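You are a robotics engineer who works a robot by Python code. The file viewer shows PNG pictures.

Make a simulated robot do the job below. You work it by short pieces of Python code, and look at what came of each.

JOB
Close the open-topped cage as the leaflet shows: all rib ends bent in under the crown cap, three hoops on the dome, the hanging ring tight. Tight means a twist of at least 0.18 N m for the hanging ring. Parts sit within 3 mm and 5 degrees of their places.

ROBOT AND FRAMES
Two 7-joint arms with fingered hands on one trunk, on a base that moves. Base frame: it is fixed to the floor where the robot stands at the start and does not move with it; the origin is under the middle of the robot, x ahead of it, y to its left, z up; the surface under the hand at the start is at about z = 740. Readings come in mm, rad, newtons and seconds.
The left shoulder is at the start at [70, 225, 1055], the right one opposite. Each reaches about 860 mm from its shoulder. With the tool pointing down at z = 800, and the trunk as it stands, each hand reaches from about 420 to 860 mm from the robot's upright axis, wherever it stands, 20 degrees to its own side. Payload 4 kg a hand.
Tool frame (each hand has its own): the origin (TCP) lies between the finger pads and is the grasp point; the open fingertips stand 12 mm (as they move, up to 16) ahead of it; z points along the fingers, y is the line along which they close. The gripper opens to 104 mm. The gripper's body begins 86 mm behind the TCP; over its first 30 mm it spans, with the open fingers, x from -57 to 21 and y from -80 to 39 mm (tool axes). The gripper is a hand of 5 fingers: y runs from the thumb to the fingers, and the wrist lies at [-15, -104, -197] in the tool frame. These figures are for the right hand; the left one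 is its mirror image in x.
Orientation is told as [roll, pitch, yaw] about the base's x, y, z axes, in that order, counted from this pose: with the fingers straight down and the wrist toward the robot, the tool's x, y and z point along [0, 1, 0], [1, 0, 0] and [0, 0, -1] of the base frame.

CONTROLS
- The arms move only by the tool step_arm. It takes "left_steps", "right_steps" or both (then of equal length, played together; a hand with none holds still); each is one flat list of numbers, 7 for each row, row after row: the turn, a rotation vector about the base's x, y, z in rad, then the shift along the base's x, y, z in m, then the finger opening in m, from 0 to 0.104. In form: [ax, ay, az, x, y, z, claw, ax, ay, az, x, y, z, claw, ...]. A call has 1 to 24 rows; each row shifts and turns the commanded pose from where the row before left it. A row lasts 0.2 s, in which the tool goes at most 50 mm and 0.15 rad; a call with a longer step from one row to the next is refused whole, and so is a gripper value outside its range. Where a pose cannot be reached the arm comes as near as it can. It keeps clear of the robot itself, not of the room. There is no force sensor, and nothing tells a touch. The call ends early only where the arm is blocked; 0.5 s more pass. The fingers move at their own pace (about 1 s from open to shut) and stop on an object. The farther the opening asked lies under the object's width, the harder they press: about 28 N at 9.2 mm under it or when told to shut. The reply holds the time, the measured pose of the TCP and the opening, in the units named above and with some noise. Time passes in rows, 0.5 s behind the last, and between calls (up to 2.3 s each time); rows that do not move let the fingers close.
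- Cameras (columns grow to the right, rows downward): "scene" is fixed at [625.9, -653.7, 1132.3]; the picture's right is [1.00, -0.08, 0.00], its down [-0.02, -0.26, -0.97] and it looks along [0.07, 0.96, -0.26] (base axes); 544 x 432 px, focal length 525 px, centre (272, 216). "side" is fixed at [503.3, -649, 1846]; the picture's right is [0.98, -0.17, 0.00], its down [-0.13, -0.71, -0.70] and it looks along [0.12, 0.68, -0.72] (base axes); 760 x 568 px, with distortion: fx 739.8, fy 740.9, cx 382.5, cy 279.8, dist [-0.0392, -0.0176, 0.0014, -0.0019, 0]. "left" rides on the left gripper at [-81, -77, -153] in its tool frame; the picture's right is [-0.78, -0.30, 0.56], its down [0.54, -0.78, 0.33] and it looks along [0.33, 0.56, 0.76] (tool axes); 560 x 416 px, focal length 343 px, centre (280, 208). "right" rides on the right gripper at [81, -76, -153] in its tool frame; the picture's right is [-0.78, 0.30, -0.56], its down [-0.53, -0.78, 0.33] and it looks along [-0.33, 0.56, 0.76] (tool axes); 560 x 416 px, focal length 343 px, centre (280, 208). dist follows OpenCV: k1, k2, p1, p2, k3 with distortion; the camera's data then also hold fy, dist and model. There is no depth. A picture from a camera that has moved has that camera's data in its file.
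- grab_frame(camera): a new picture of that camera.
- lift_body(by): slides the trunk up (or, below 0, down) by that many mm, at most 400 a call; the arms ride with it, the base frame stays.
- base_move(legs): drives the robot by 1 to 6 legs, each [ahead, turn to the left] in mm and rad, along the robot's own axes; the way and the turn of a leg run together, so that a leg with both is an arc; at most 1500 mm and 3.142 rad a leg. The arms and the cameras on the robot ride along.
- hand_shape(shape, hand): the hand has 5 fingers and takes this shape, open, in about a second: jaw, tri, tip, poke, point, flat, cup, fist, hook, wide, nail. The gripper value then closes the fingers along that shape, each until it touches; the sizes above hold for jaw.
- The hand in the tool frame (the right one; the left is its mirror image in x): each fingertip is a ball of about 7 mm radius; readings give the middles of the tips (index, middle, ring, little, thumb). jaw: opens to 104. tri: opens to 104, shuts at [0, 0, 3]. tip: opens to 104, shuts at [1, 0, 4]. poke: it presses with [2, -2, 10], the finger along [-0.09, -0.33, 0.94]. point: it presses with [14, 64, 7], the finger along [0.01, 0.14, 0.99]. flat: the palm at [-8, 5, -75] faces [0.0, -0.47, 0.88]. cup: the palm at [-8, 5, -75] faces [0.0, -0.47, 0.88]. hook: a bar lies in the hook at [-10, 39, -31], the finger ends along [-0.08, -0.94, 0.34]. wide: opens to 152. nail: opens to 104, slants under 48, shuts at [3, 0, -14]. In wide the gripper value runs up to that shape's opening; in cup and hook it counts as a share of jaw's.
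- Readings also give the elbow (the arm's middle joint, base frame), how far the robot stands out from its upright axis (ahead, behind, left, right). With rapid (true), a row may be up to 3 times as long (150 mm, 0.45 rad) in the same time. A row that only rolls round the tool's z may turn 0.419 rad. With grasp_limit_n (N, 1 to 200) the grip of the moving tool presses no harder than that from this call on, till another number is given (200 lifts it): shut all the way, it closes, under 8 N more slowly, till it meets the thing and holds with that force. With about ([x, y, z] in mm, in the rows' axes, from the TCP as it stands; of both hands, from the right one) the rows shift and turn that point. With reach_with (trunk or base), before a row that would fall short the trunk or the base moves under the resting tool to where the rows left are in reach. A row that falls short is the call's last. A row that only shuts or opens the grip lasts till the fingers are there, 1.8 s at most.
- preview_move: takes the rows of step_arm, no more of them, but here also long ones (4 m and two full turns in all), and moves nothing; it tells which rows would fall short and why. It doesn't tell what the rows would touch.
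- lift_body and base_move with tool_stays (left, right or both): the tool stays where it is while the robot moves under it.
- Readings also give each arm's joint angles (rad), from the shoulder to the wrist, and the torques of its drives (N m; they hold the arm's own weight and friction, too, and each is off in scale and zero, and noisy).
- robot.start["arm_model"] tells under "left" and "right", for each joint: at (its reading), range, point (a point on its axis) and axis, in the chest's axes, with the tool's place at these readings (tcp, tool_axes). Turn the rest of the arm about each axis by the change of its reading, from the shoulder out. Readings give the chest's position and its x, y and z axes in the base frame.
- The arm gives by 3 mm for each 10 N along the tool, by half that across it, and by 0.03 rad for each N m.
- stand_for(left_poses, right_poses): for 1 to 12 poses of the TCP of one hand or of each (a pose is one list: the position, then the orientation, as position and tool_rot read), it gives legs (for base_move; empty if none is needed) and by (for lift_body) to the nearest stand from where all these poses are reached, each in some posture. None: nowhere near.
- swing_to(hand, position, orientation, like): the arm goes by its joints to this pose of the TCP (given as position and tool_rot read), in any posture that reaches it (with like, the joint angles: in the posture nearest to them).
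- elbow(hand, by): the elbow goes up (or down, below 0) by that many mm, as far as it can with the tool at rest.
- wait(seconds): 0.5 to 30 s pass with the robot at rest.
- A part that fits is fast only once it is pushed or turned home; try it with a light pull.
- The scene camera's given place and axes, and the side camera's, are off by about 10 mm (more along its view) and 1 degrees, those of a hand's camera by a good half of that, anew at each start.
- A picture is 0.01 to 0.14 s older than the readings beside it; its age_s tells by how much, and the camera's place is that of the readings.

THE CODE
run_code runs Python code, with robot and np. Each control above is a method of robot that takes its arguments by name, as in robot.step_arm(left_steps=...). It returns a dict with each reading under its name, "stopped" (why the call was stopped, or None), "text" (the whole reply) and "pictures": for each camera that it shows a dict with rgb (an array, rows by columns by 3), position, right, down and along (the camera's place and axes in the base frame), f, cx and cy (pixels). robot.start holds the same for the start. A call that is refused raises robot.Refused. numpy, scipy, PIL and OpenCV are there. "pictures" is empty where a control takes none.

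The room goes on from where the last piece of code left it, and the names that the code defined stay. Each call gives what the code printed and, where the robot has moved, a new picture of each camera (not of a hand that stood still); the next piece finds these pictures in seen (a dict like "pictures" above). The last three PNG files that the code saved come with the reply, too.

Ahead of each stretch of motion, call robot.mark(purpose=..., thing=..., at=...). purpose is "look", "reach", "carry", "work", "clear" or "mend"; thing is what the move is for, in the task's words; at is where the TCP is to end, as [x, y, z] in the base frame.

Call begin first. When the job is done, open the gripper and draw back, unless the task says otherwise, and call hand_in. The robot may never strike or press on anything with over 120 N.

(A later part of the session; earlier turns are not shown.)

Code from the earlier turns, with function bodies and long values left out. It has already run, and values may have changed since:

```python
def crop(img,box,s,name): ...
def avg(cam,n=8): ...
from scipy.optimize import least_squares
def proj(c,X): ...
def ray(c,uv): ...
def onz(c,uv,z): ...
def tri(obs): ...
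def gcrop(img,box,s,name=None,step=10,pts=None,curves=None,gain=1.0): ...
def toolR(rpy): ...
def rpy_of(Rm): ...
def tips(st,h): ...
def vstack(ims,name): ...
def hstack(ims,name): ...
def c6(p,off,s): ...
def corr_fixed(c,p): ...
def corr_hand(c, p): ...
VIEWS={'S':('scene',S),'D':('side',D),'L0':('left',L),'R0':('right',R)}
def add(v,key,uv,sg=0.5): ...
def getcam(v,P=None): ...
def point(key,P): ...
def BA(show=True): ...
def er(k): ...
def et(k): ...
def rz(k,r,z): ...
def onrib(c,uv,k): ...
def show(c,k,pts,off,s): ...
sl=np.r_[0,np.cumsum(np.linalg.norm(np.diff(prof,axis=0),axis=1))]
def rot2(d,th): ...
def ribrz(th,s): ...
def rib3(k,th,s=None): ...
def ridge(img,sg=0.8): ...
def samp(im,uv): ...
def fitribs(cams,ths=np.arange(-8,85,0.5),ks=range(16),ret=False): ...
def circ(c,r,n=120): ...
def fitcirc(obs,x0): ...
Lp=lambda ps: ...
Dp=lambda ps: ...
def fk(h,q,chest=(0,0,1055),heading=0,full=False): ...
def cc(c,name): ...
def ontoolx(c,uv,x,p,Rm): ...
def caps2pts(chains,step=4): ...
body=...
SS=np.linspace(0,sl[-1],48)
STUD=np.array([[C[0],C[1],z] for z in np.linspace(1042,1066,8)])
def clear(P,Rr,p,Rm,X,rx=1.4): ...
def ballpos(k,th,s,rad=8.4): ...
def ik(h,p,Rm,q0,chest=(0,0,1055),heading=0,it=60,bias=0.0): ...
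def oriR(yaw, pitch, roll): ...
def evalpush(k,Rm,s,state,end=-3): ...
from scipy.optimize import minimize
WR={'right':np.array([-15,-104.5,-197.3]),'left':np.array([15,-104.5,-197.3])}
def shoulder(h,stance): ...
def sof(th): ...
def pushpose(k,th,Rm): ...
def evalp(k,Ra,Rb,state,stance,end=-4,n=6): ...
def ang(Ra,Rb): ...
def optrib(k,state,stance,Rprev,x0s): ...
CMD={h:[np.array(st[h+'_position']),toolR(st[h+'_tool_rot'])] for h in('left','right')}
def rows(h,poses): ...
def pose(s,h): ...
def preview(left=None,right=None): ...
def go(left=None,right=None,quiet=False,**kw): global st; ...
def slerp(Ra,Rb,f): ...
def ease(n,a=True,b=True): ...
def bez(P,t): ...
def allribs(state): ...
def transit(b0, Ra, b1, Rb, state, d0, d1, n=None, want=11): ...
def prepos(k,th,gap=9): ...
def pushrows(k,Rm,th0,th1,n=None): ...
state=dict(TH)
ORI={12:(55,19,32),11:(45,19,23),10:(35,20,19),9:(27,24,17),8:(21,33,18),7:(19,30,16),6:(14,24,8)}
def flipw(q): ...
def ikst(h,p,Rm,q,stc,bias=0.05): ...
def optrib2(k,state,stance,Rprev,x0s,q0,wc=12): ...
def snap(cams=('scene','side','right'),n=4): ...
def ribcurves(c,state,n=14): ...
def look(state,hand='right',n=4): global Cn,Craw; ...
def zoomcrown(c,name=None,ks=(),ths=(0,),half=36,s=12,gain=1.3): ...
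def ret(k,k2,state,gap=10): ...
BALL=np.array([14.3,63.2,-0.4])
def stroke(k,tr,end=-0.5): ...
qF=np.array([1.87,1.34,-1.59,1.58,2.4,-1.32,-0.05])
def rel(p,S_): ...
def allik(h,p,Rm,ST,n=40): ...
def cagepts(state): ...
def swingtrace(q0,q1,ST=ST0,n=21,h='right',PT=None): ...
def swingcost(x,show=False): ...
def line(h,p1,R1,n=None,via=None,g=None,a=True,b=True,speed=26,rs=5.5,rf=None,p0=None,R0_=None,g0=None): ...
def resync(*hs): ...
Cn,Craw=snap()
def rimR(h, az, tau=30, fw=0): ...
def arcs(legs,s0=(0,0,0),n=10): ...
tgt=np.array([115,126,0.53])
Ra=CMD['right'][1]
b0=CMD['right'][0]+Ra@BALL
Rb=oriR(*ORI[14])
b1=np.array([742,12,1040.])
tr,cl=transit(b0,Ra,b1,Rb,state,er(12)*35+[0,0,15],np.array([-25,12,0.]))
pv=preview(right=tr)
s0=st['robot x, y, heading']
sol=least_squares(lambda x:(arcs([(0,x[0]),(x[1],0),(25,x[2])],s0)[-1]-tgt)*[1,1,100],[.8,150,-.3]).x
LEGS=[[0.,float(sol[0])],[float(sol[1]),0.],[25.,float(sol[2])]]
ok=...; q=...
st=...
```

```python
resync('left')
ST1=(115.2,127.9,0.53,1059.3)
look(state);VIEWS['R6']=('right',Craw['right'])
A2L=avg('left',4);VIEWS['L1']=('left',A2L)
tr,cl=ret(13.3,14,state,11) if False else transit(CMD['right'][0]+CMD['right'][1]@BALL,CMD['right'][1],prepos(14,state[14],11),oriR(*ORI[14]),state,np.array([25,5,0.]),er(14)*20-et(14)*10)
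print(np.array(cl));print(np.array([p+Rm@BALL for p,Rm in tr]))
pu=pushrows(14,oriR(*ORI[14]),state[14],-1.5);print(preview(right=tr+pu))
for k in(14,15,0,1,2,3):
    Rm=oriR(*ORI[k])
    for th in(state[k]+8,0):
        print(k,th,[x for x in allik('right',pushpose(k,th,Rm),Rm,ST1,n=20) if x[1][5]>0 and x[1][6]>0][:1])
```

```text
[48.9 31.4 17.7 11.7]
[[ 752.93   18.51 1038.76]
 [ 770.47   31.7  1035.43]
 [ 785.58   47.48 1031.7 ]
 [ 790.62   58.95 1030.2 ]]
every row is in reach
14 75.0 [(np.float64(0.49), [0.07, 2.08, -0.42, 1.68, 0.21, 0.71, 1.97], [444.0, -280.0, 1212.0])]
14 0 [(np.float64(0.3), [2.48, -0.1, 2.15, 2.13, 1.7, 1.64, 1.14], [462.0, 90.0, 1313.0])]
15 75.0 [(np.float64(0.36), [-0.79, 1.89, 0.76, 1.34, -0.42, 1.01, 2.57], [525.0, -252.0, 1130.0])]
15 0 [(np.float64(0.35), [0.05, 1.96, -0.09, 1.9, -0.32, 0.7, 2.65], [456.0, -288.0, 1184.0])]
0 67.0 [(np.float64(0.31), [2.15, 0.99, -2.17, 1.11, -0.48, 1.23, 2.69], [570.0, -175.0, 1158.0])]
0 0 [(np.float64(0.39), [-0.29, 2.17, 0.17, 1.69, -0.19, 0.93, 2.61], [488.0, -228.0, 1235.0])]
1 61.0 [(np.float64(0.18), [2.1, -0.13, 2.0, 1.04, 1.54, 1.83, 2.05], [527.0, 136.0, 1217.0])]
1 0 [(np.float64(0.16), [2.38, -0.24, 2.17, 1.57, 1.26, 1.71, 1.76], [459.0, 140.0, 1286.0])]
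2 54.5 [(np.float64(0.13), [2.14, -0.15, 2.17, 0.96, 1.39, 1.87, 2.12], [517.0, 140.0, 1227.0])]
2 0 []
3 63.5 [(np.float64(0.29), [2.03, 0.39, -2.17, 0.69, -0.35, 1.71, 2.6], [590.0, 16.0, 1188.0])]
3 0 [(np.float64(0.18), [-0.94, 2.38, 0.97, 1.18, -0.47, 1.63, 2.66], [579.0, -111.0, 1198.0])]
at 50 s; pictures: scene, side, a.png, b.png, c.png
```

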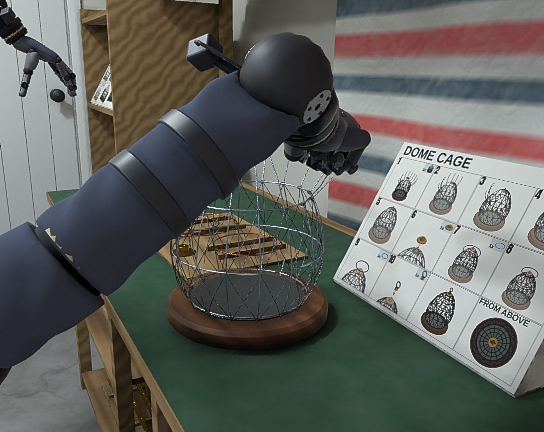

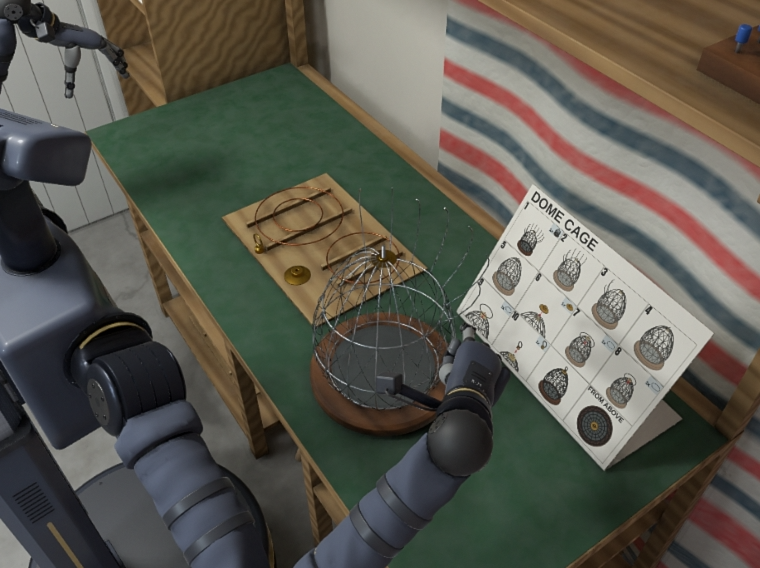

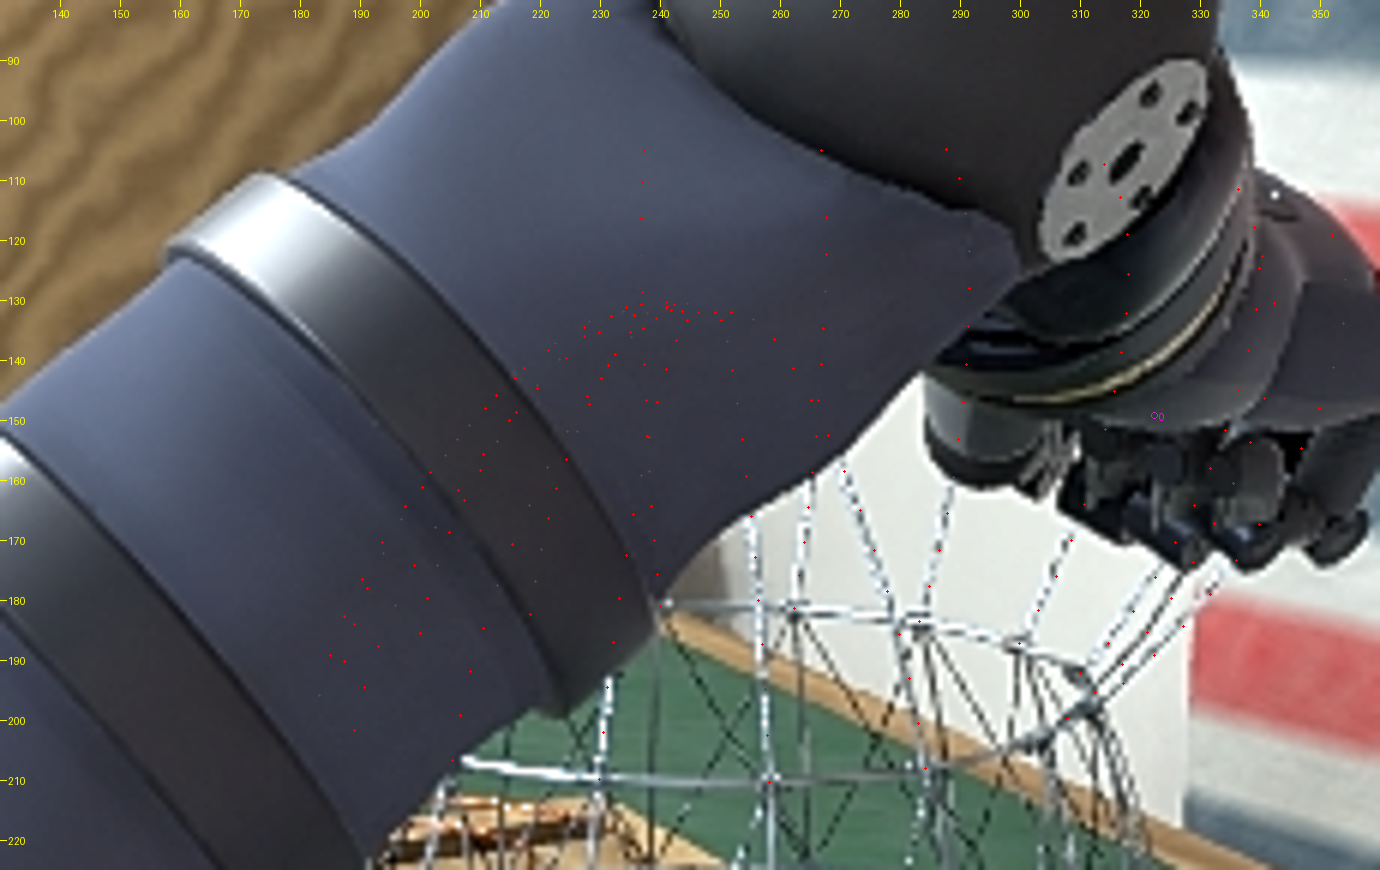

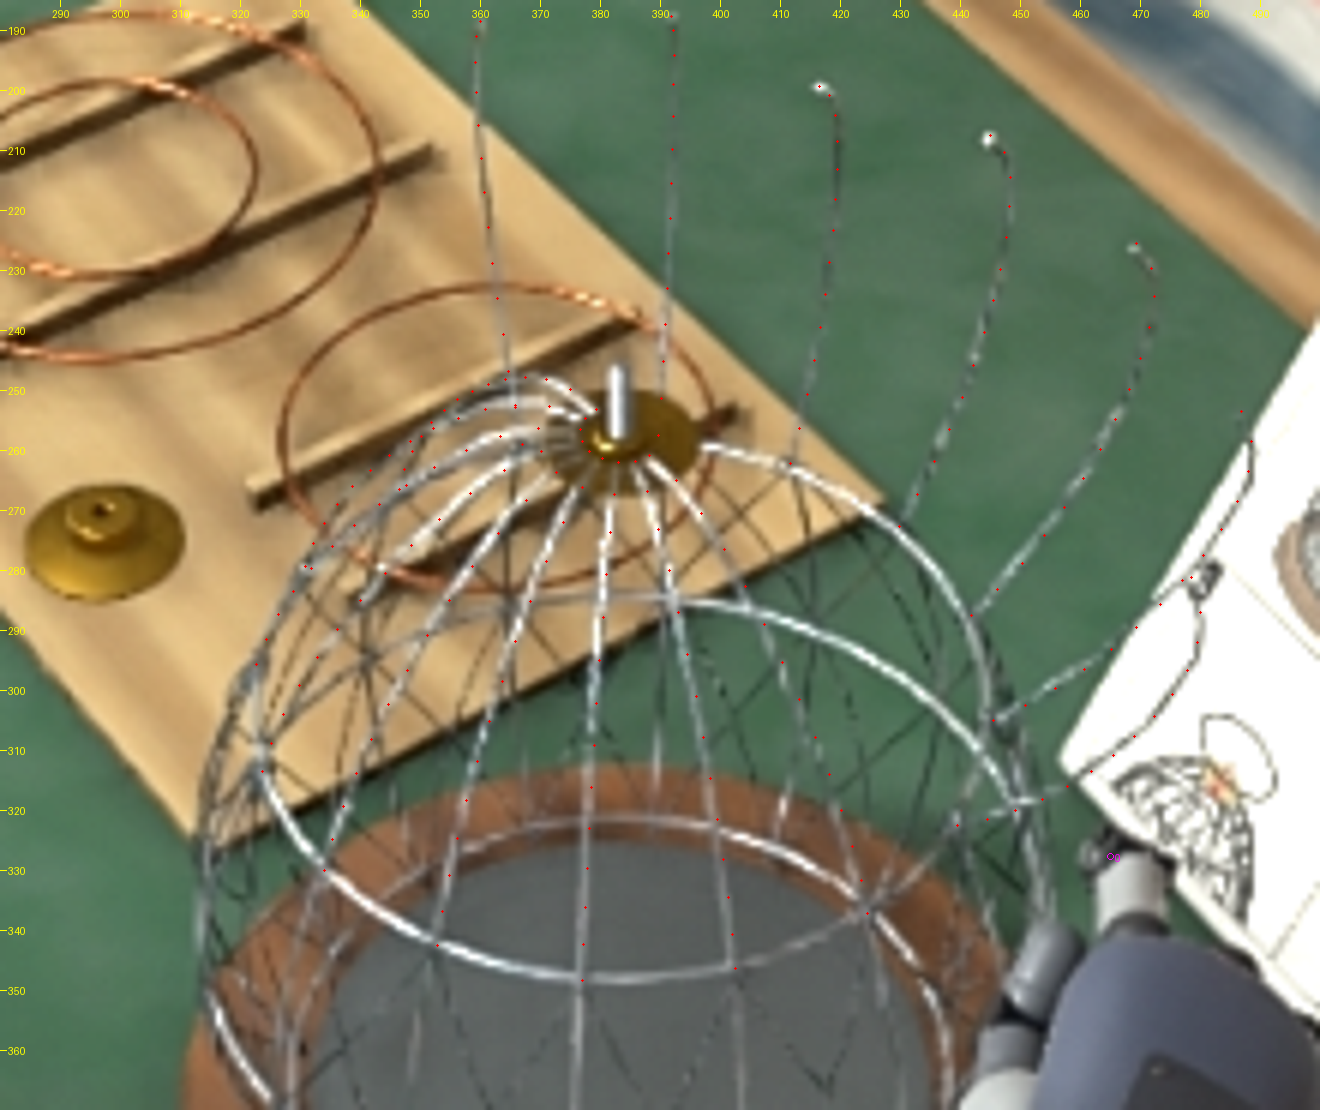

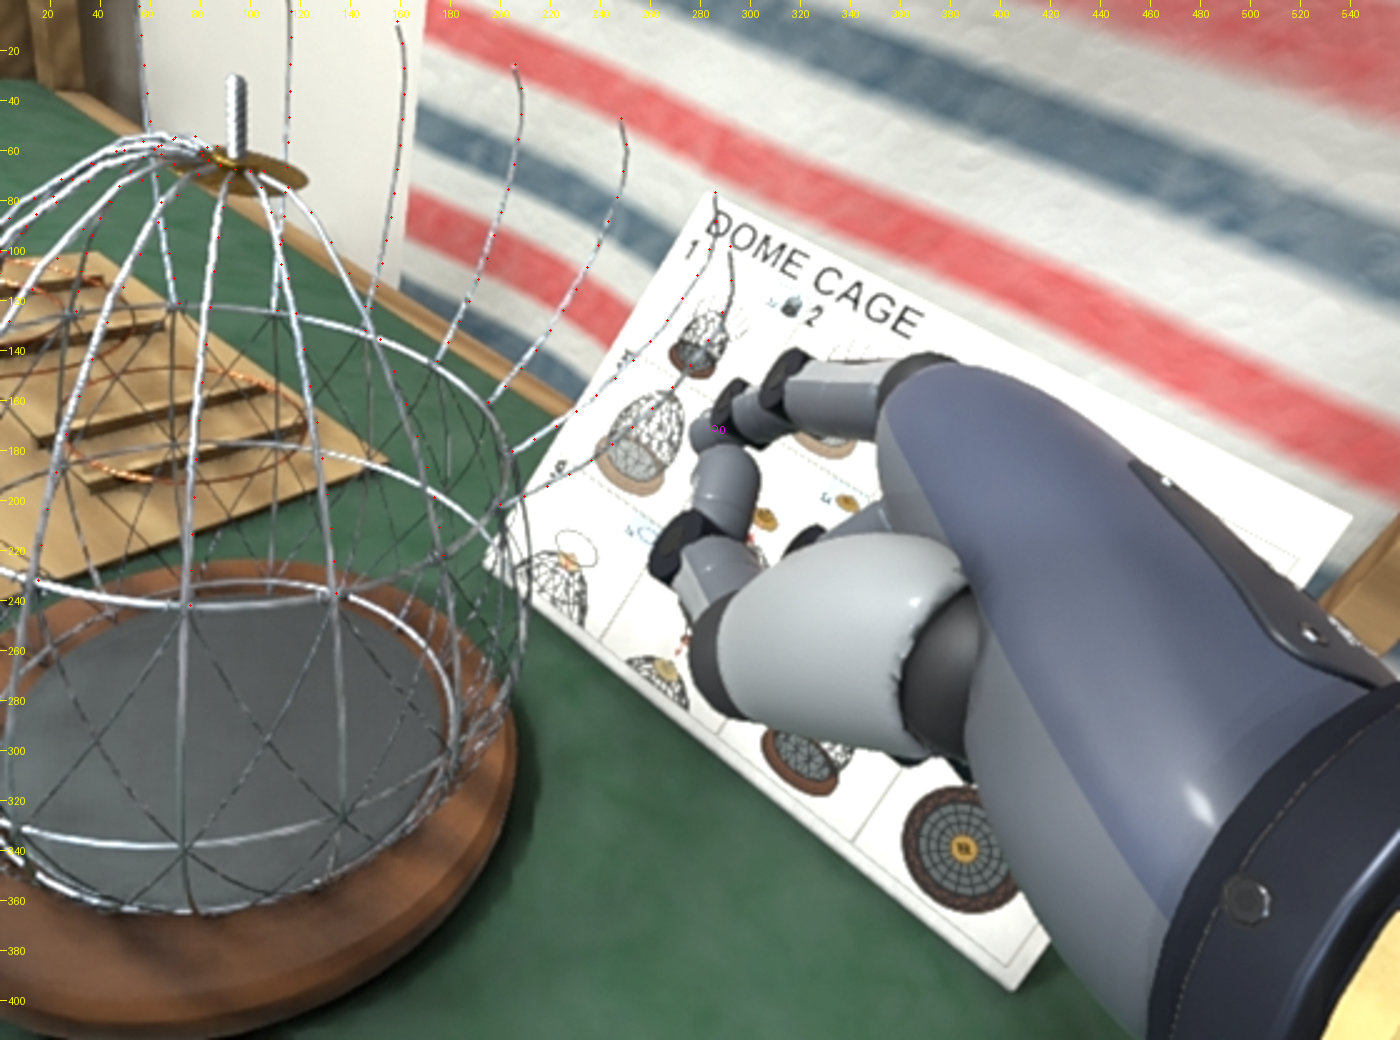

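```python
stroke(14,tr,end=-1.5);print(st['right_elbow'])
tr,cl=ret(14,15,state);print(np.array(cl))
pu=pushrows(15,oriR(*ORI[15]),state[15],-1.5);pv=preview(right=tr+pu);print(pv)
if min(cl)>7 and 'every' in pv and abs(st['right_joint angles'][6])<2.93: stroke(15,tr,end=-1.5);print(st['right_elbow'])
Cn,Craw=snap()
done=[k for k in range(16) if state[k]==0]
hstack([zoomcrown(Cn['right'],ks=done,half=40,s=11),zoomcrown(Cn['side'],ks=done,half=22,s=14)],'b.png')
```

```text
right t 53.2 pos [ 662.4   86.6 1002.8] err [-0.69 -1.94  0.27] rot err [ 0.34 -0.02 -0.44] grip 0.0 
   q [0.866, 1.824, -0.77, 2.145, -0.881, 0.517, 3.019] tau [3.17, 9.42, 8.14, -0.26, 0.41, -0.52, 0.07]
   rib 14 tip [15.0, 63.8, -0.8] r,t,z 52.1 -1.7 1034.3
[415.2, -329.2, 1116.8]
[ 8.2 24.6 45.  26.8 11.7 13.4 10.6]
every row is in reach
at 53 s; pictures: scene, right, side, b.png
```

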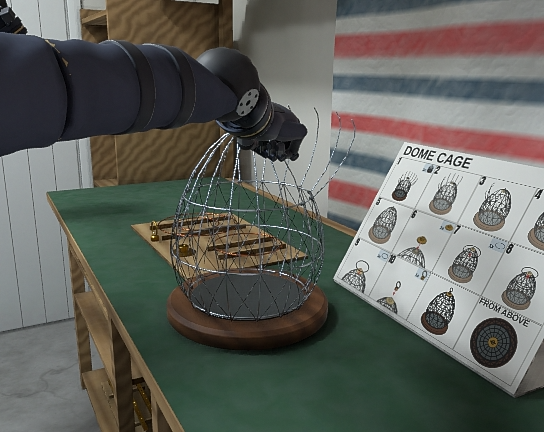

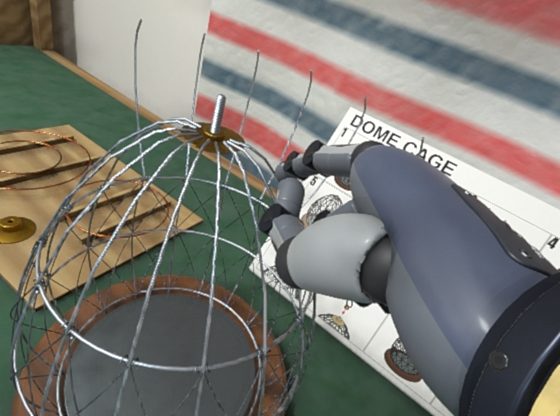

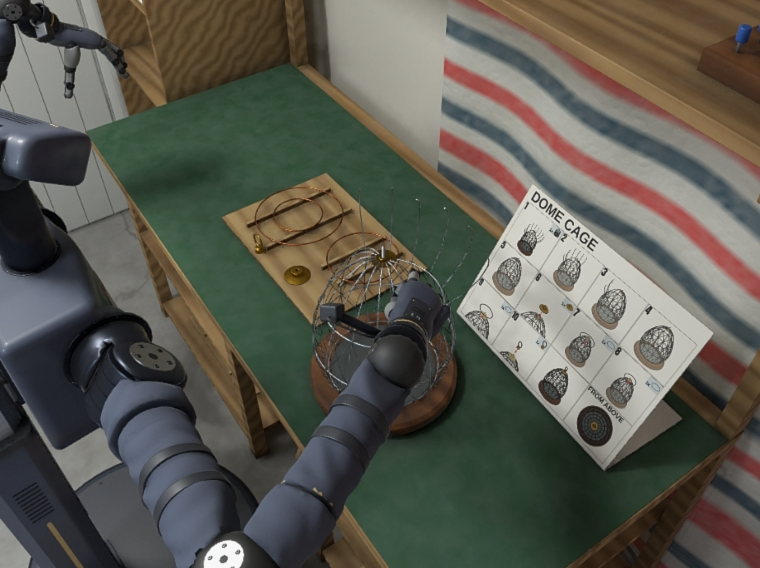

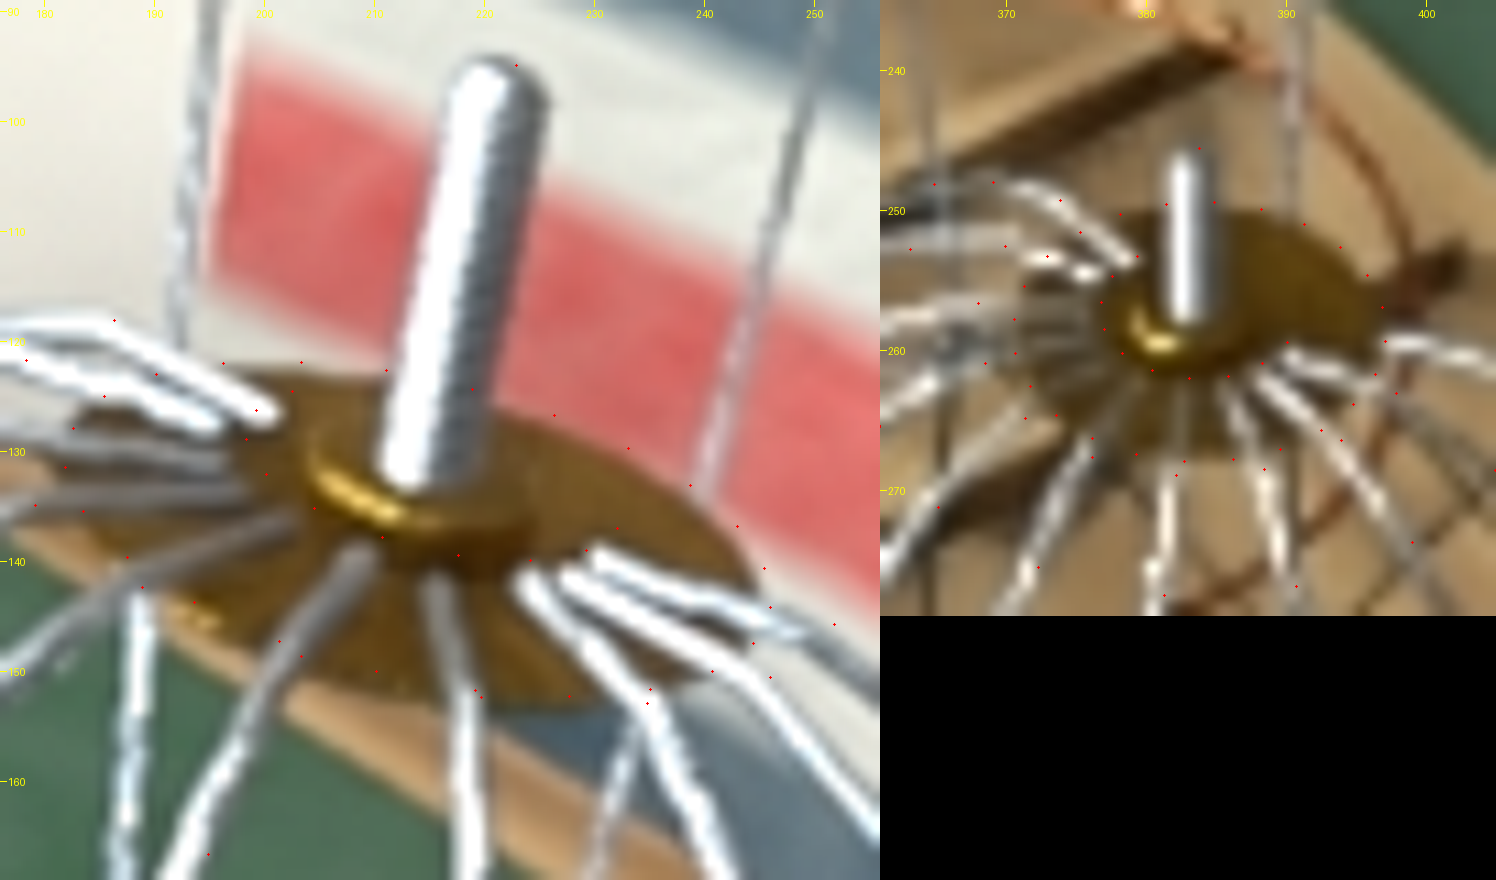

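```python
VIEWS['R7']=('right',Craw['right'])
stroke(15,tr,end=-1.5);print(st['right_elbow'])
Cn,Craw=snap();print(fitribs([Cn['side'],Cn['right']],ths=np.arange(-6,70,.5),ks=[14,15]))
tr,cl=ret(15,0,state);print(np.array(cl))
pu=pushrows(0,oriR(*ORI[0]),state[0],-1.5);pv=preview(right=tr+pu);print(pv)
done=[k for k in range(16) if state[k]==0]
hstack([zoomcrown(Cn['right'],ks=done,half=40,s=11),zoomcrown(Cn['side'],ks=done,half=22,s=14)],'b.png')
```

```text
right t 58.3 pos [ 673.5  100.3 1009.3] err [-1.25 -0.86 -0.85] rot err [ 0.42  0.02 -0.45] grip 0.0 
   q [0.026, 2.07, -0.168, 1.909, -0.086, 0.66, 2.45] tau [5.46, 13.06, 7.98, -1.49, 0.38, 0.3, 0.02]
   rib 15 tip [15.0, 63.8, -0.8] r,t,z 50.7 -0.9 1033.3
[452.1, -275.0, 1214.2]
{14: np.float64(-1.5), 15: np.float64(67.0)}
[ 9.9 29.8 30.4 11.4 15.9 10.4]
every row is in reach
at 58 s; pictures: scene, right, side, b.png
```

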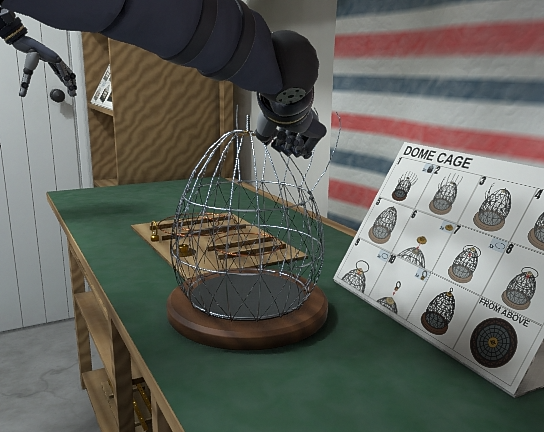

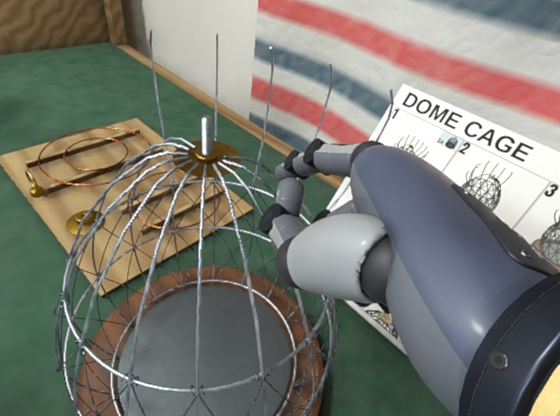

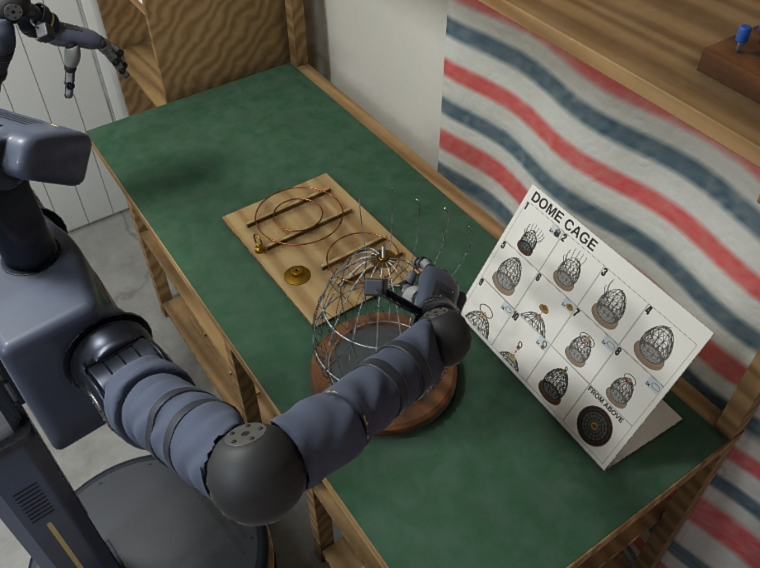

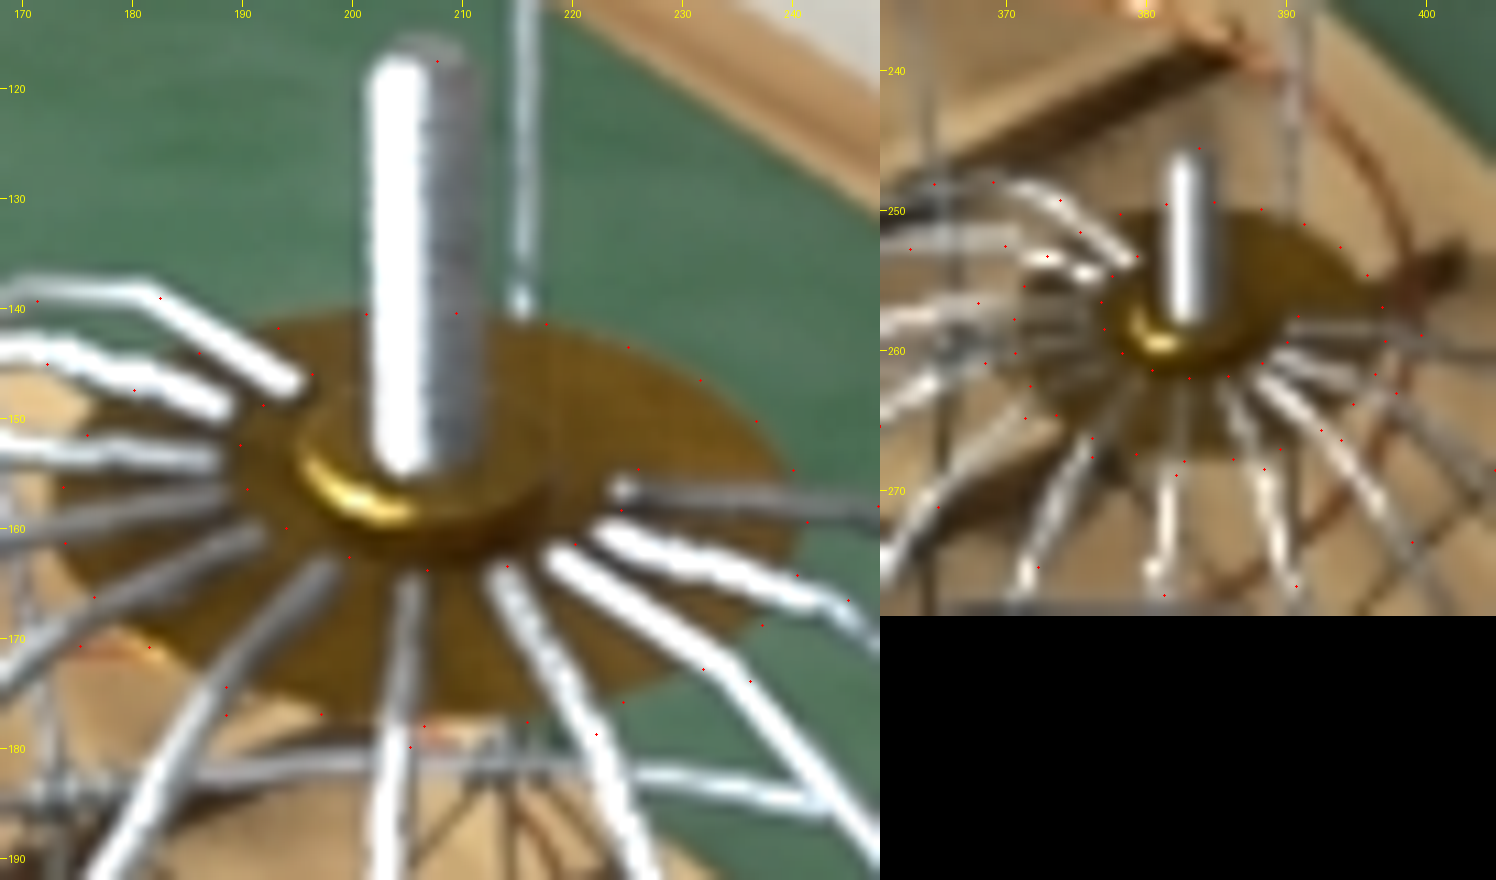

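```python
VIEWS['R8']=('right',Craw['right'])
stroke(0,tr,end=-2.4);print(st['right_elbow'])
tr,cl=ret(0,1,state);print(np.array(cl))
pu=pushrows(1,oriR(*ORI[1]),state[1],-2.4);pv=preview(right=tr+pu);print(pv)
if min(cl)>6 and 'every' in pv: stroke(1,tr,end=-2.4);print(st['right_elbow'])
Cn,Craw=snap()
done=[k for k in range(16) if state[k]==0]
hstack([zoomcrown(Cn['right'],ks=done,half=44,s=10,gain=1),zoomcrown(Cn['side'],ks=done,half=22,s=14)],'b.png')
```

```text
right t 61.6 pos [ 680.5  114.3 1023. ] err [-1.1  -0.66  1.75] rot err [ 0.53 -0.07 -0.37] grip 0.0 
   q [-0.25, 2.248, 0.056, 1.712, -0.042, 0.902, 2.492] tau [7.65, 11.51, 7.25, -2.44, 0.39, 0.52, 0.03]
   rib 0 tip [13.8, 63.0, 0.4] r,t,z 49.2 -0.9 1033.4
[478.2, -218.7, 1257.8]
[ 7.8 26.9 27.  11.3 16.2 10.2]
every row is in reach
right t 64.8 pos [ 677.3  132.6 1037.8] err [-0.55  0.47  1.53] rot err [ 0.4  -0.16 -0.38] grip 0.0 
   q [-0.389, 2.344, 0.278, 1.59, -0.246, 1.079, 2.77] tau [9.05, 9.69, 6.52, -3.08, 0.16, 0.35, 0.02]
   rib 1 tip [13.8, 63.0, 0.4] r,t,z 49.9 0.1 1033.2
[496.1, -176.6, 1271.0]
at 65 s; pictures: scene, right, side, b.png
```

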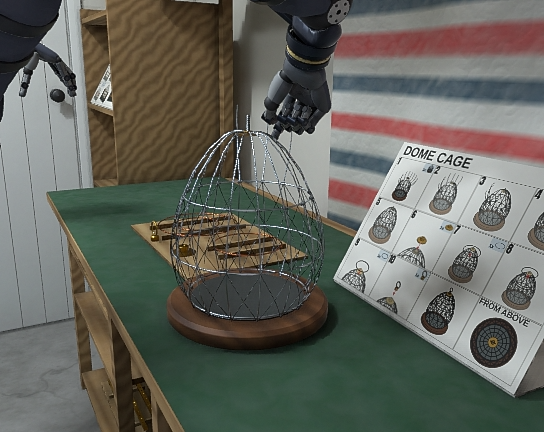

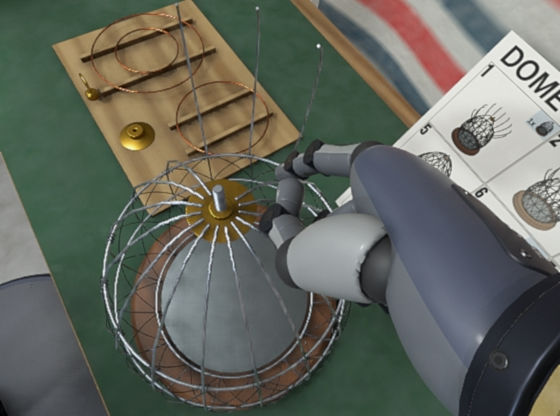

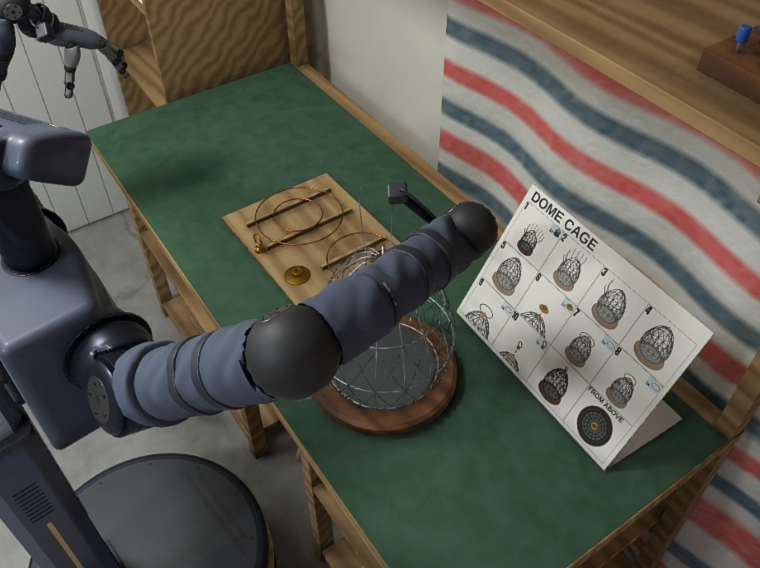

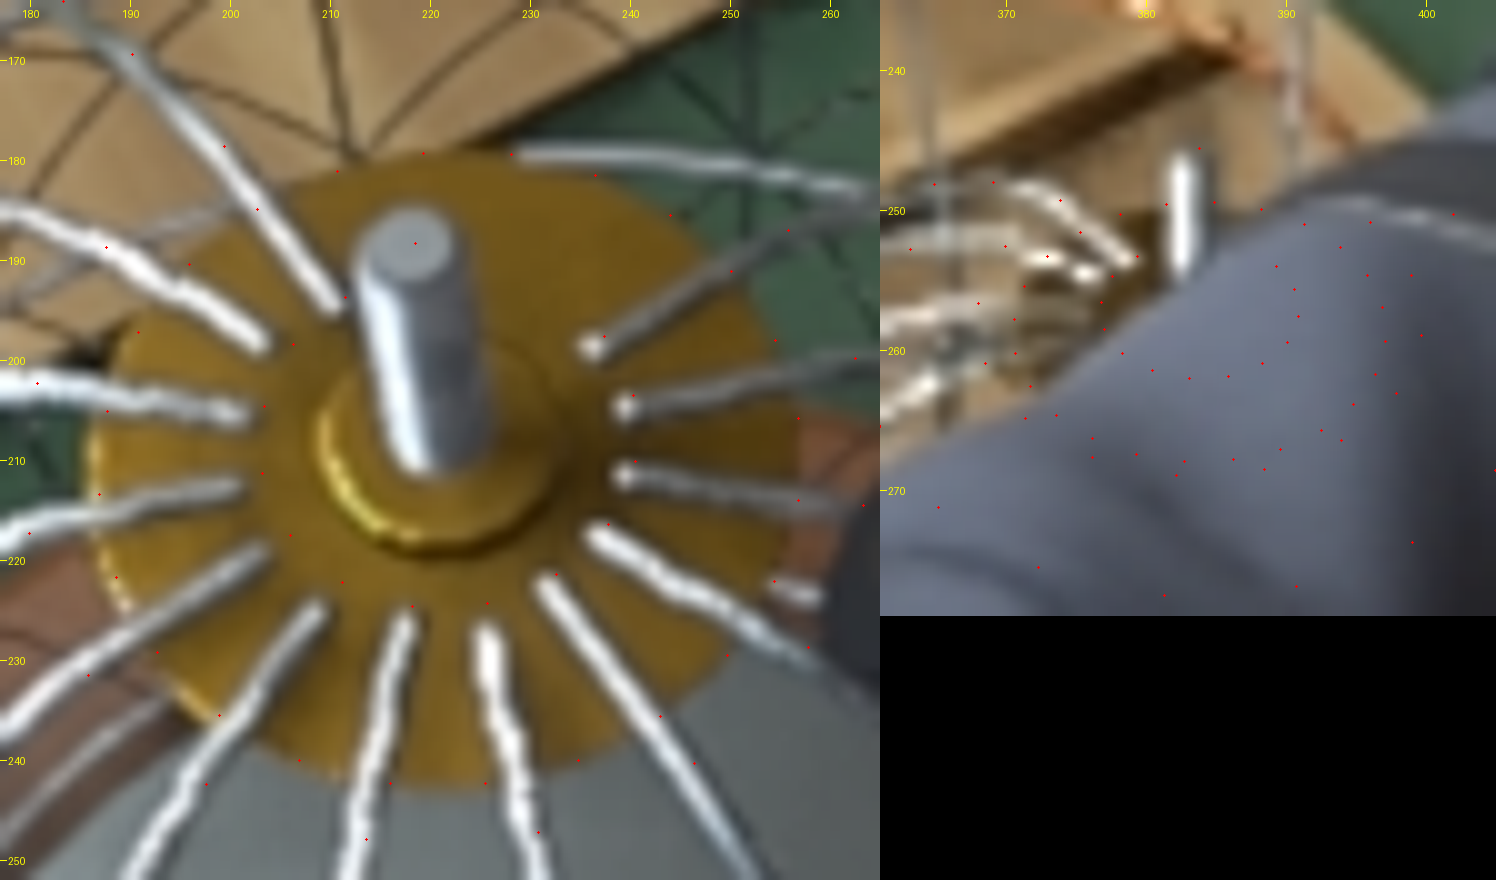

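```python
VIEWS['R9']=('right',Craw['right'])
tr,cl=ret(1,2,state);print(np.array(cl))
pu=pushrows(2,oriR(*ORI[2]),state[2],-2.4);pv=preview(right=tr+pu);print(pv)
s2=dict(state);s2[2]=0;Ra=pu[-1][1]
tr3,cl3=transit(pu[-1][0]+Ra@BALL,Ra,prepos(3,state[3],10),oriR(*ORI[3]),s2,er(2)*45+[0,0,25],er(3)*35-(er(3)-er(2))*60)
pu3=pushrows(3,oriR(*ORI[3]),state[3],-2.4);print(preview(right=(tr+pu+tr3+pu3)[1::2]))
# left hand, open jaw
def mir(ch): return [[((-p[0],p[1],p[2]),r) for p,r in c] for c in ch]
jaw_open=[[((9,31,-78),10),((7,52,-40),8.5),((6.2,57,-22),8)],
 [((-10,33,-79),10),((-10,58,-42),8.5),((-11,61,-14),7.7),((-11,59,4.5),7)],
 [((-27,30,-80),10),((-28,53,-43),8.5),((-28,60,-17),7.7),((-28,59.5,0.3),7)],
 [((-44,21,-80),10),((-43,41,-52),8),((-43,52,-33),7.5),((-43,57,-19),7)],
 [((5,-35,-95),18),((2,-47,-52),13),((0,-55,-22),9),((0,-59,2),8)]]+body
PL_rest=caps2pts(mir(jaw_open));BL=np.array([-6.1,58.3,3.4]);PL_dist=caps2pts([[((-6.2,58.5,-13),7.3),(tuple(BL),7)]],step=2)
def evalL(k,Rm,state,end=-4,n=6):
    oth=np.vstack([rib3(j,state[j],SS) for j in range(16) if j!=k]+[STUD]);c1=c2=c3=1e9;dm=0
    for th in np.linspace(state[k]+3,end,n):
        p=ballpos(k,th,sof(th))-Rm@BL;own=rib3(k,th,np.r_[SS[:24:2],np.linspace(72,sl[-1],50)])
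        c1=min(c1,clear(*PL_rest,p,Rm,np.vstack([oth,own])));c2=min(c2,clear(*PL_dist,p,Rm,own));c3=min(c3,clear(*PL_dist,p,Rm,oth))
        dm=max(dm,np.linalg.norm(p+Rm@WR['left']-shoulder('left',ST1)))
    return c1,c2,c3,dm
x=np.array([5,0,-15.]);OL={}
for k in(4,3):
    Rp=oriR(*x)
    def cost(x):
        c1,c2,c3,dm=evalL(k,oriR(*x),s2);return max(0,7-c1)**2*3+30*max(0,-0.1-c2)**2+max(0,6-c3)**2+0.1*max(0,dm-590)**2+0.004*ang(oriR(*x),Rp)**2
    x=minimize(cost,x,method='Nelder-Mead',options=dict(xatol=1,fatol=.02,initial_simplex=np.vstack([x,x+12*np.eye(3)]))).x;OL[k]=tuple(x.round());print(k,x.round(),np.round(evalL(k,oriR(*x),s2),1));s2[k]=0
```

```text
[ 9.9 32.6 14.1 15.6 10. ]
every row is in reach
right hand would fall short: row 9, 10 (row 9: joint 1, 2 at its end (1 is at the shoulder); short by 23.0 mm and 0.105 rad; another posture of the arm reaches the last pose; with reach_with the robot looks for a place from which the rows are in reach)
4 [  0.  11. -14.] [  6.8   0.    9.9 414.7]
3 [ -1.  17. -14.] [  6.9   0.    9.1 440.7]
at 65 s; pictures: scene, side
```

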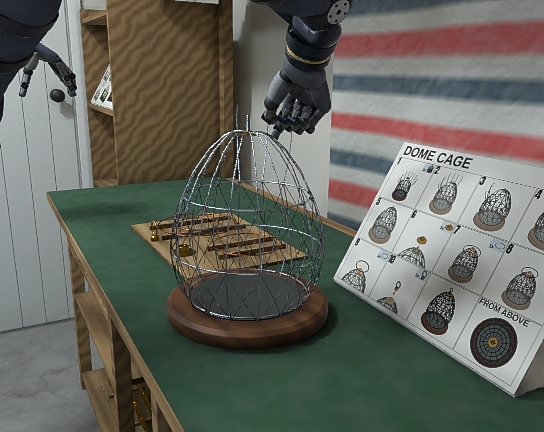

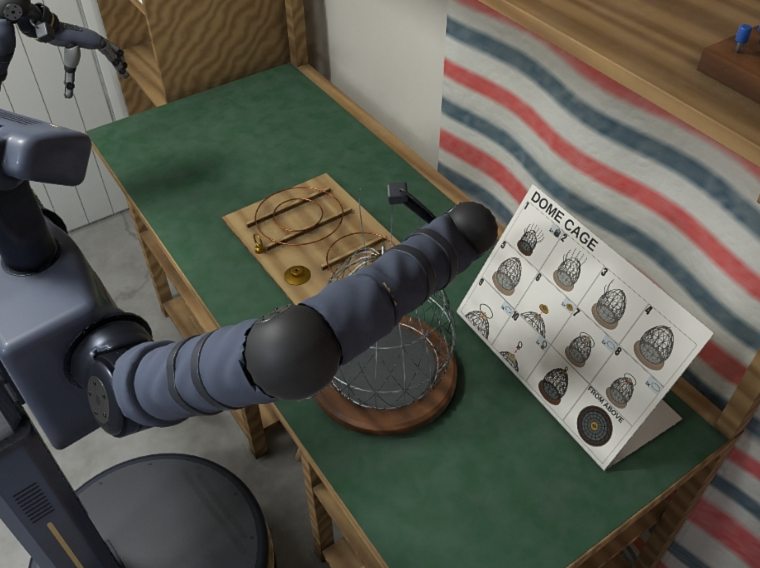

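```python
stroke(2,tr,end=-2.4);print(st['right_elbow'])
Cn,Craw=snap();VIEWS['R10']=('right',Craw['right'])
done=[k for k in range(16) if state[k]==0]
hstack([zoomcrown(Cn['right'],ks=done,half=44,s=10,gain=1),zoomcrown(Cn['scene'],ks=done,half=22,s=14)],'b.png')
gcrop(Cn['right']['rgb'],(20,0,340,260),4.4,'a.png',gain=1.2)
```

```text
right t 67.6 pos [ 674.4  145.4 1041.6] err [-0.26 -0.06  1.95] rot err [ 0.45 -0.35 -0.1 ] grip 0.0 
   q [-0.63, 2.302, 0.586, 1.431, -0.353, 1.306, 2.82] tau [10.86, 8.31, 6.83, -3.43, 0.09, 0.14, 0.08]
   rib 2 tip [14.4, 62.3, -0.6] r,t,z 49.2 -0.2 1035.0
[534.0, -163.5, 1233.2]
at 68 s; pictures: scene, right, side, b.png, a.png
```

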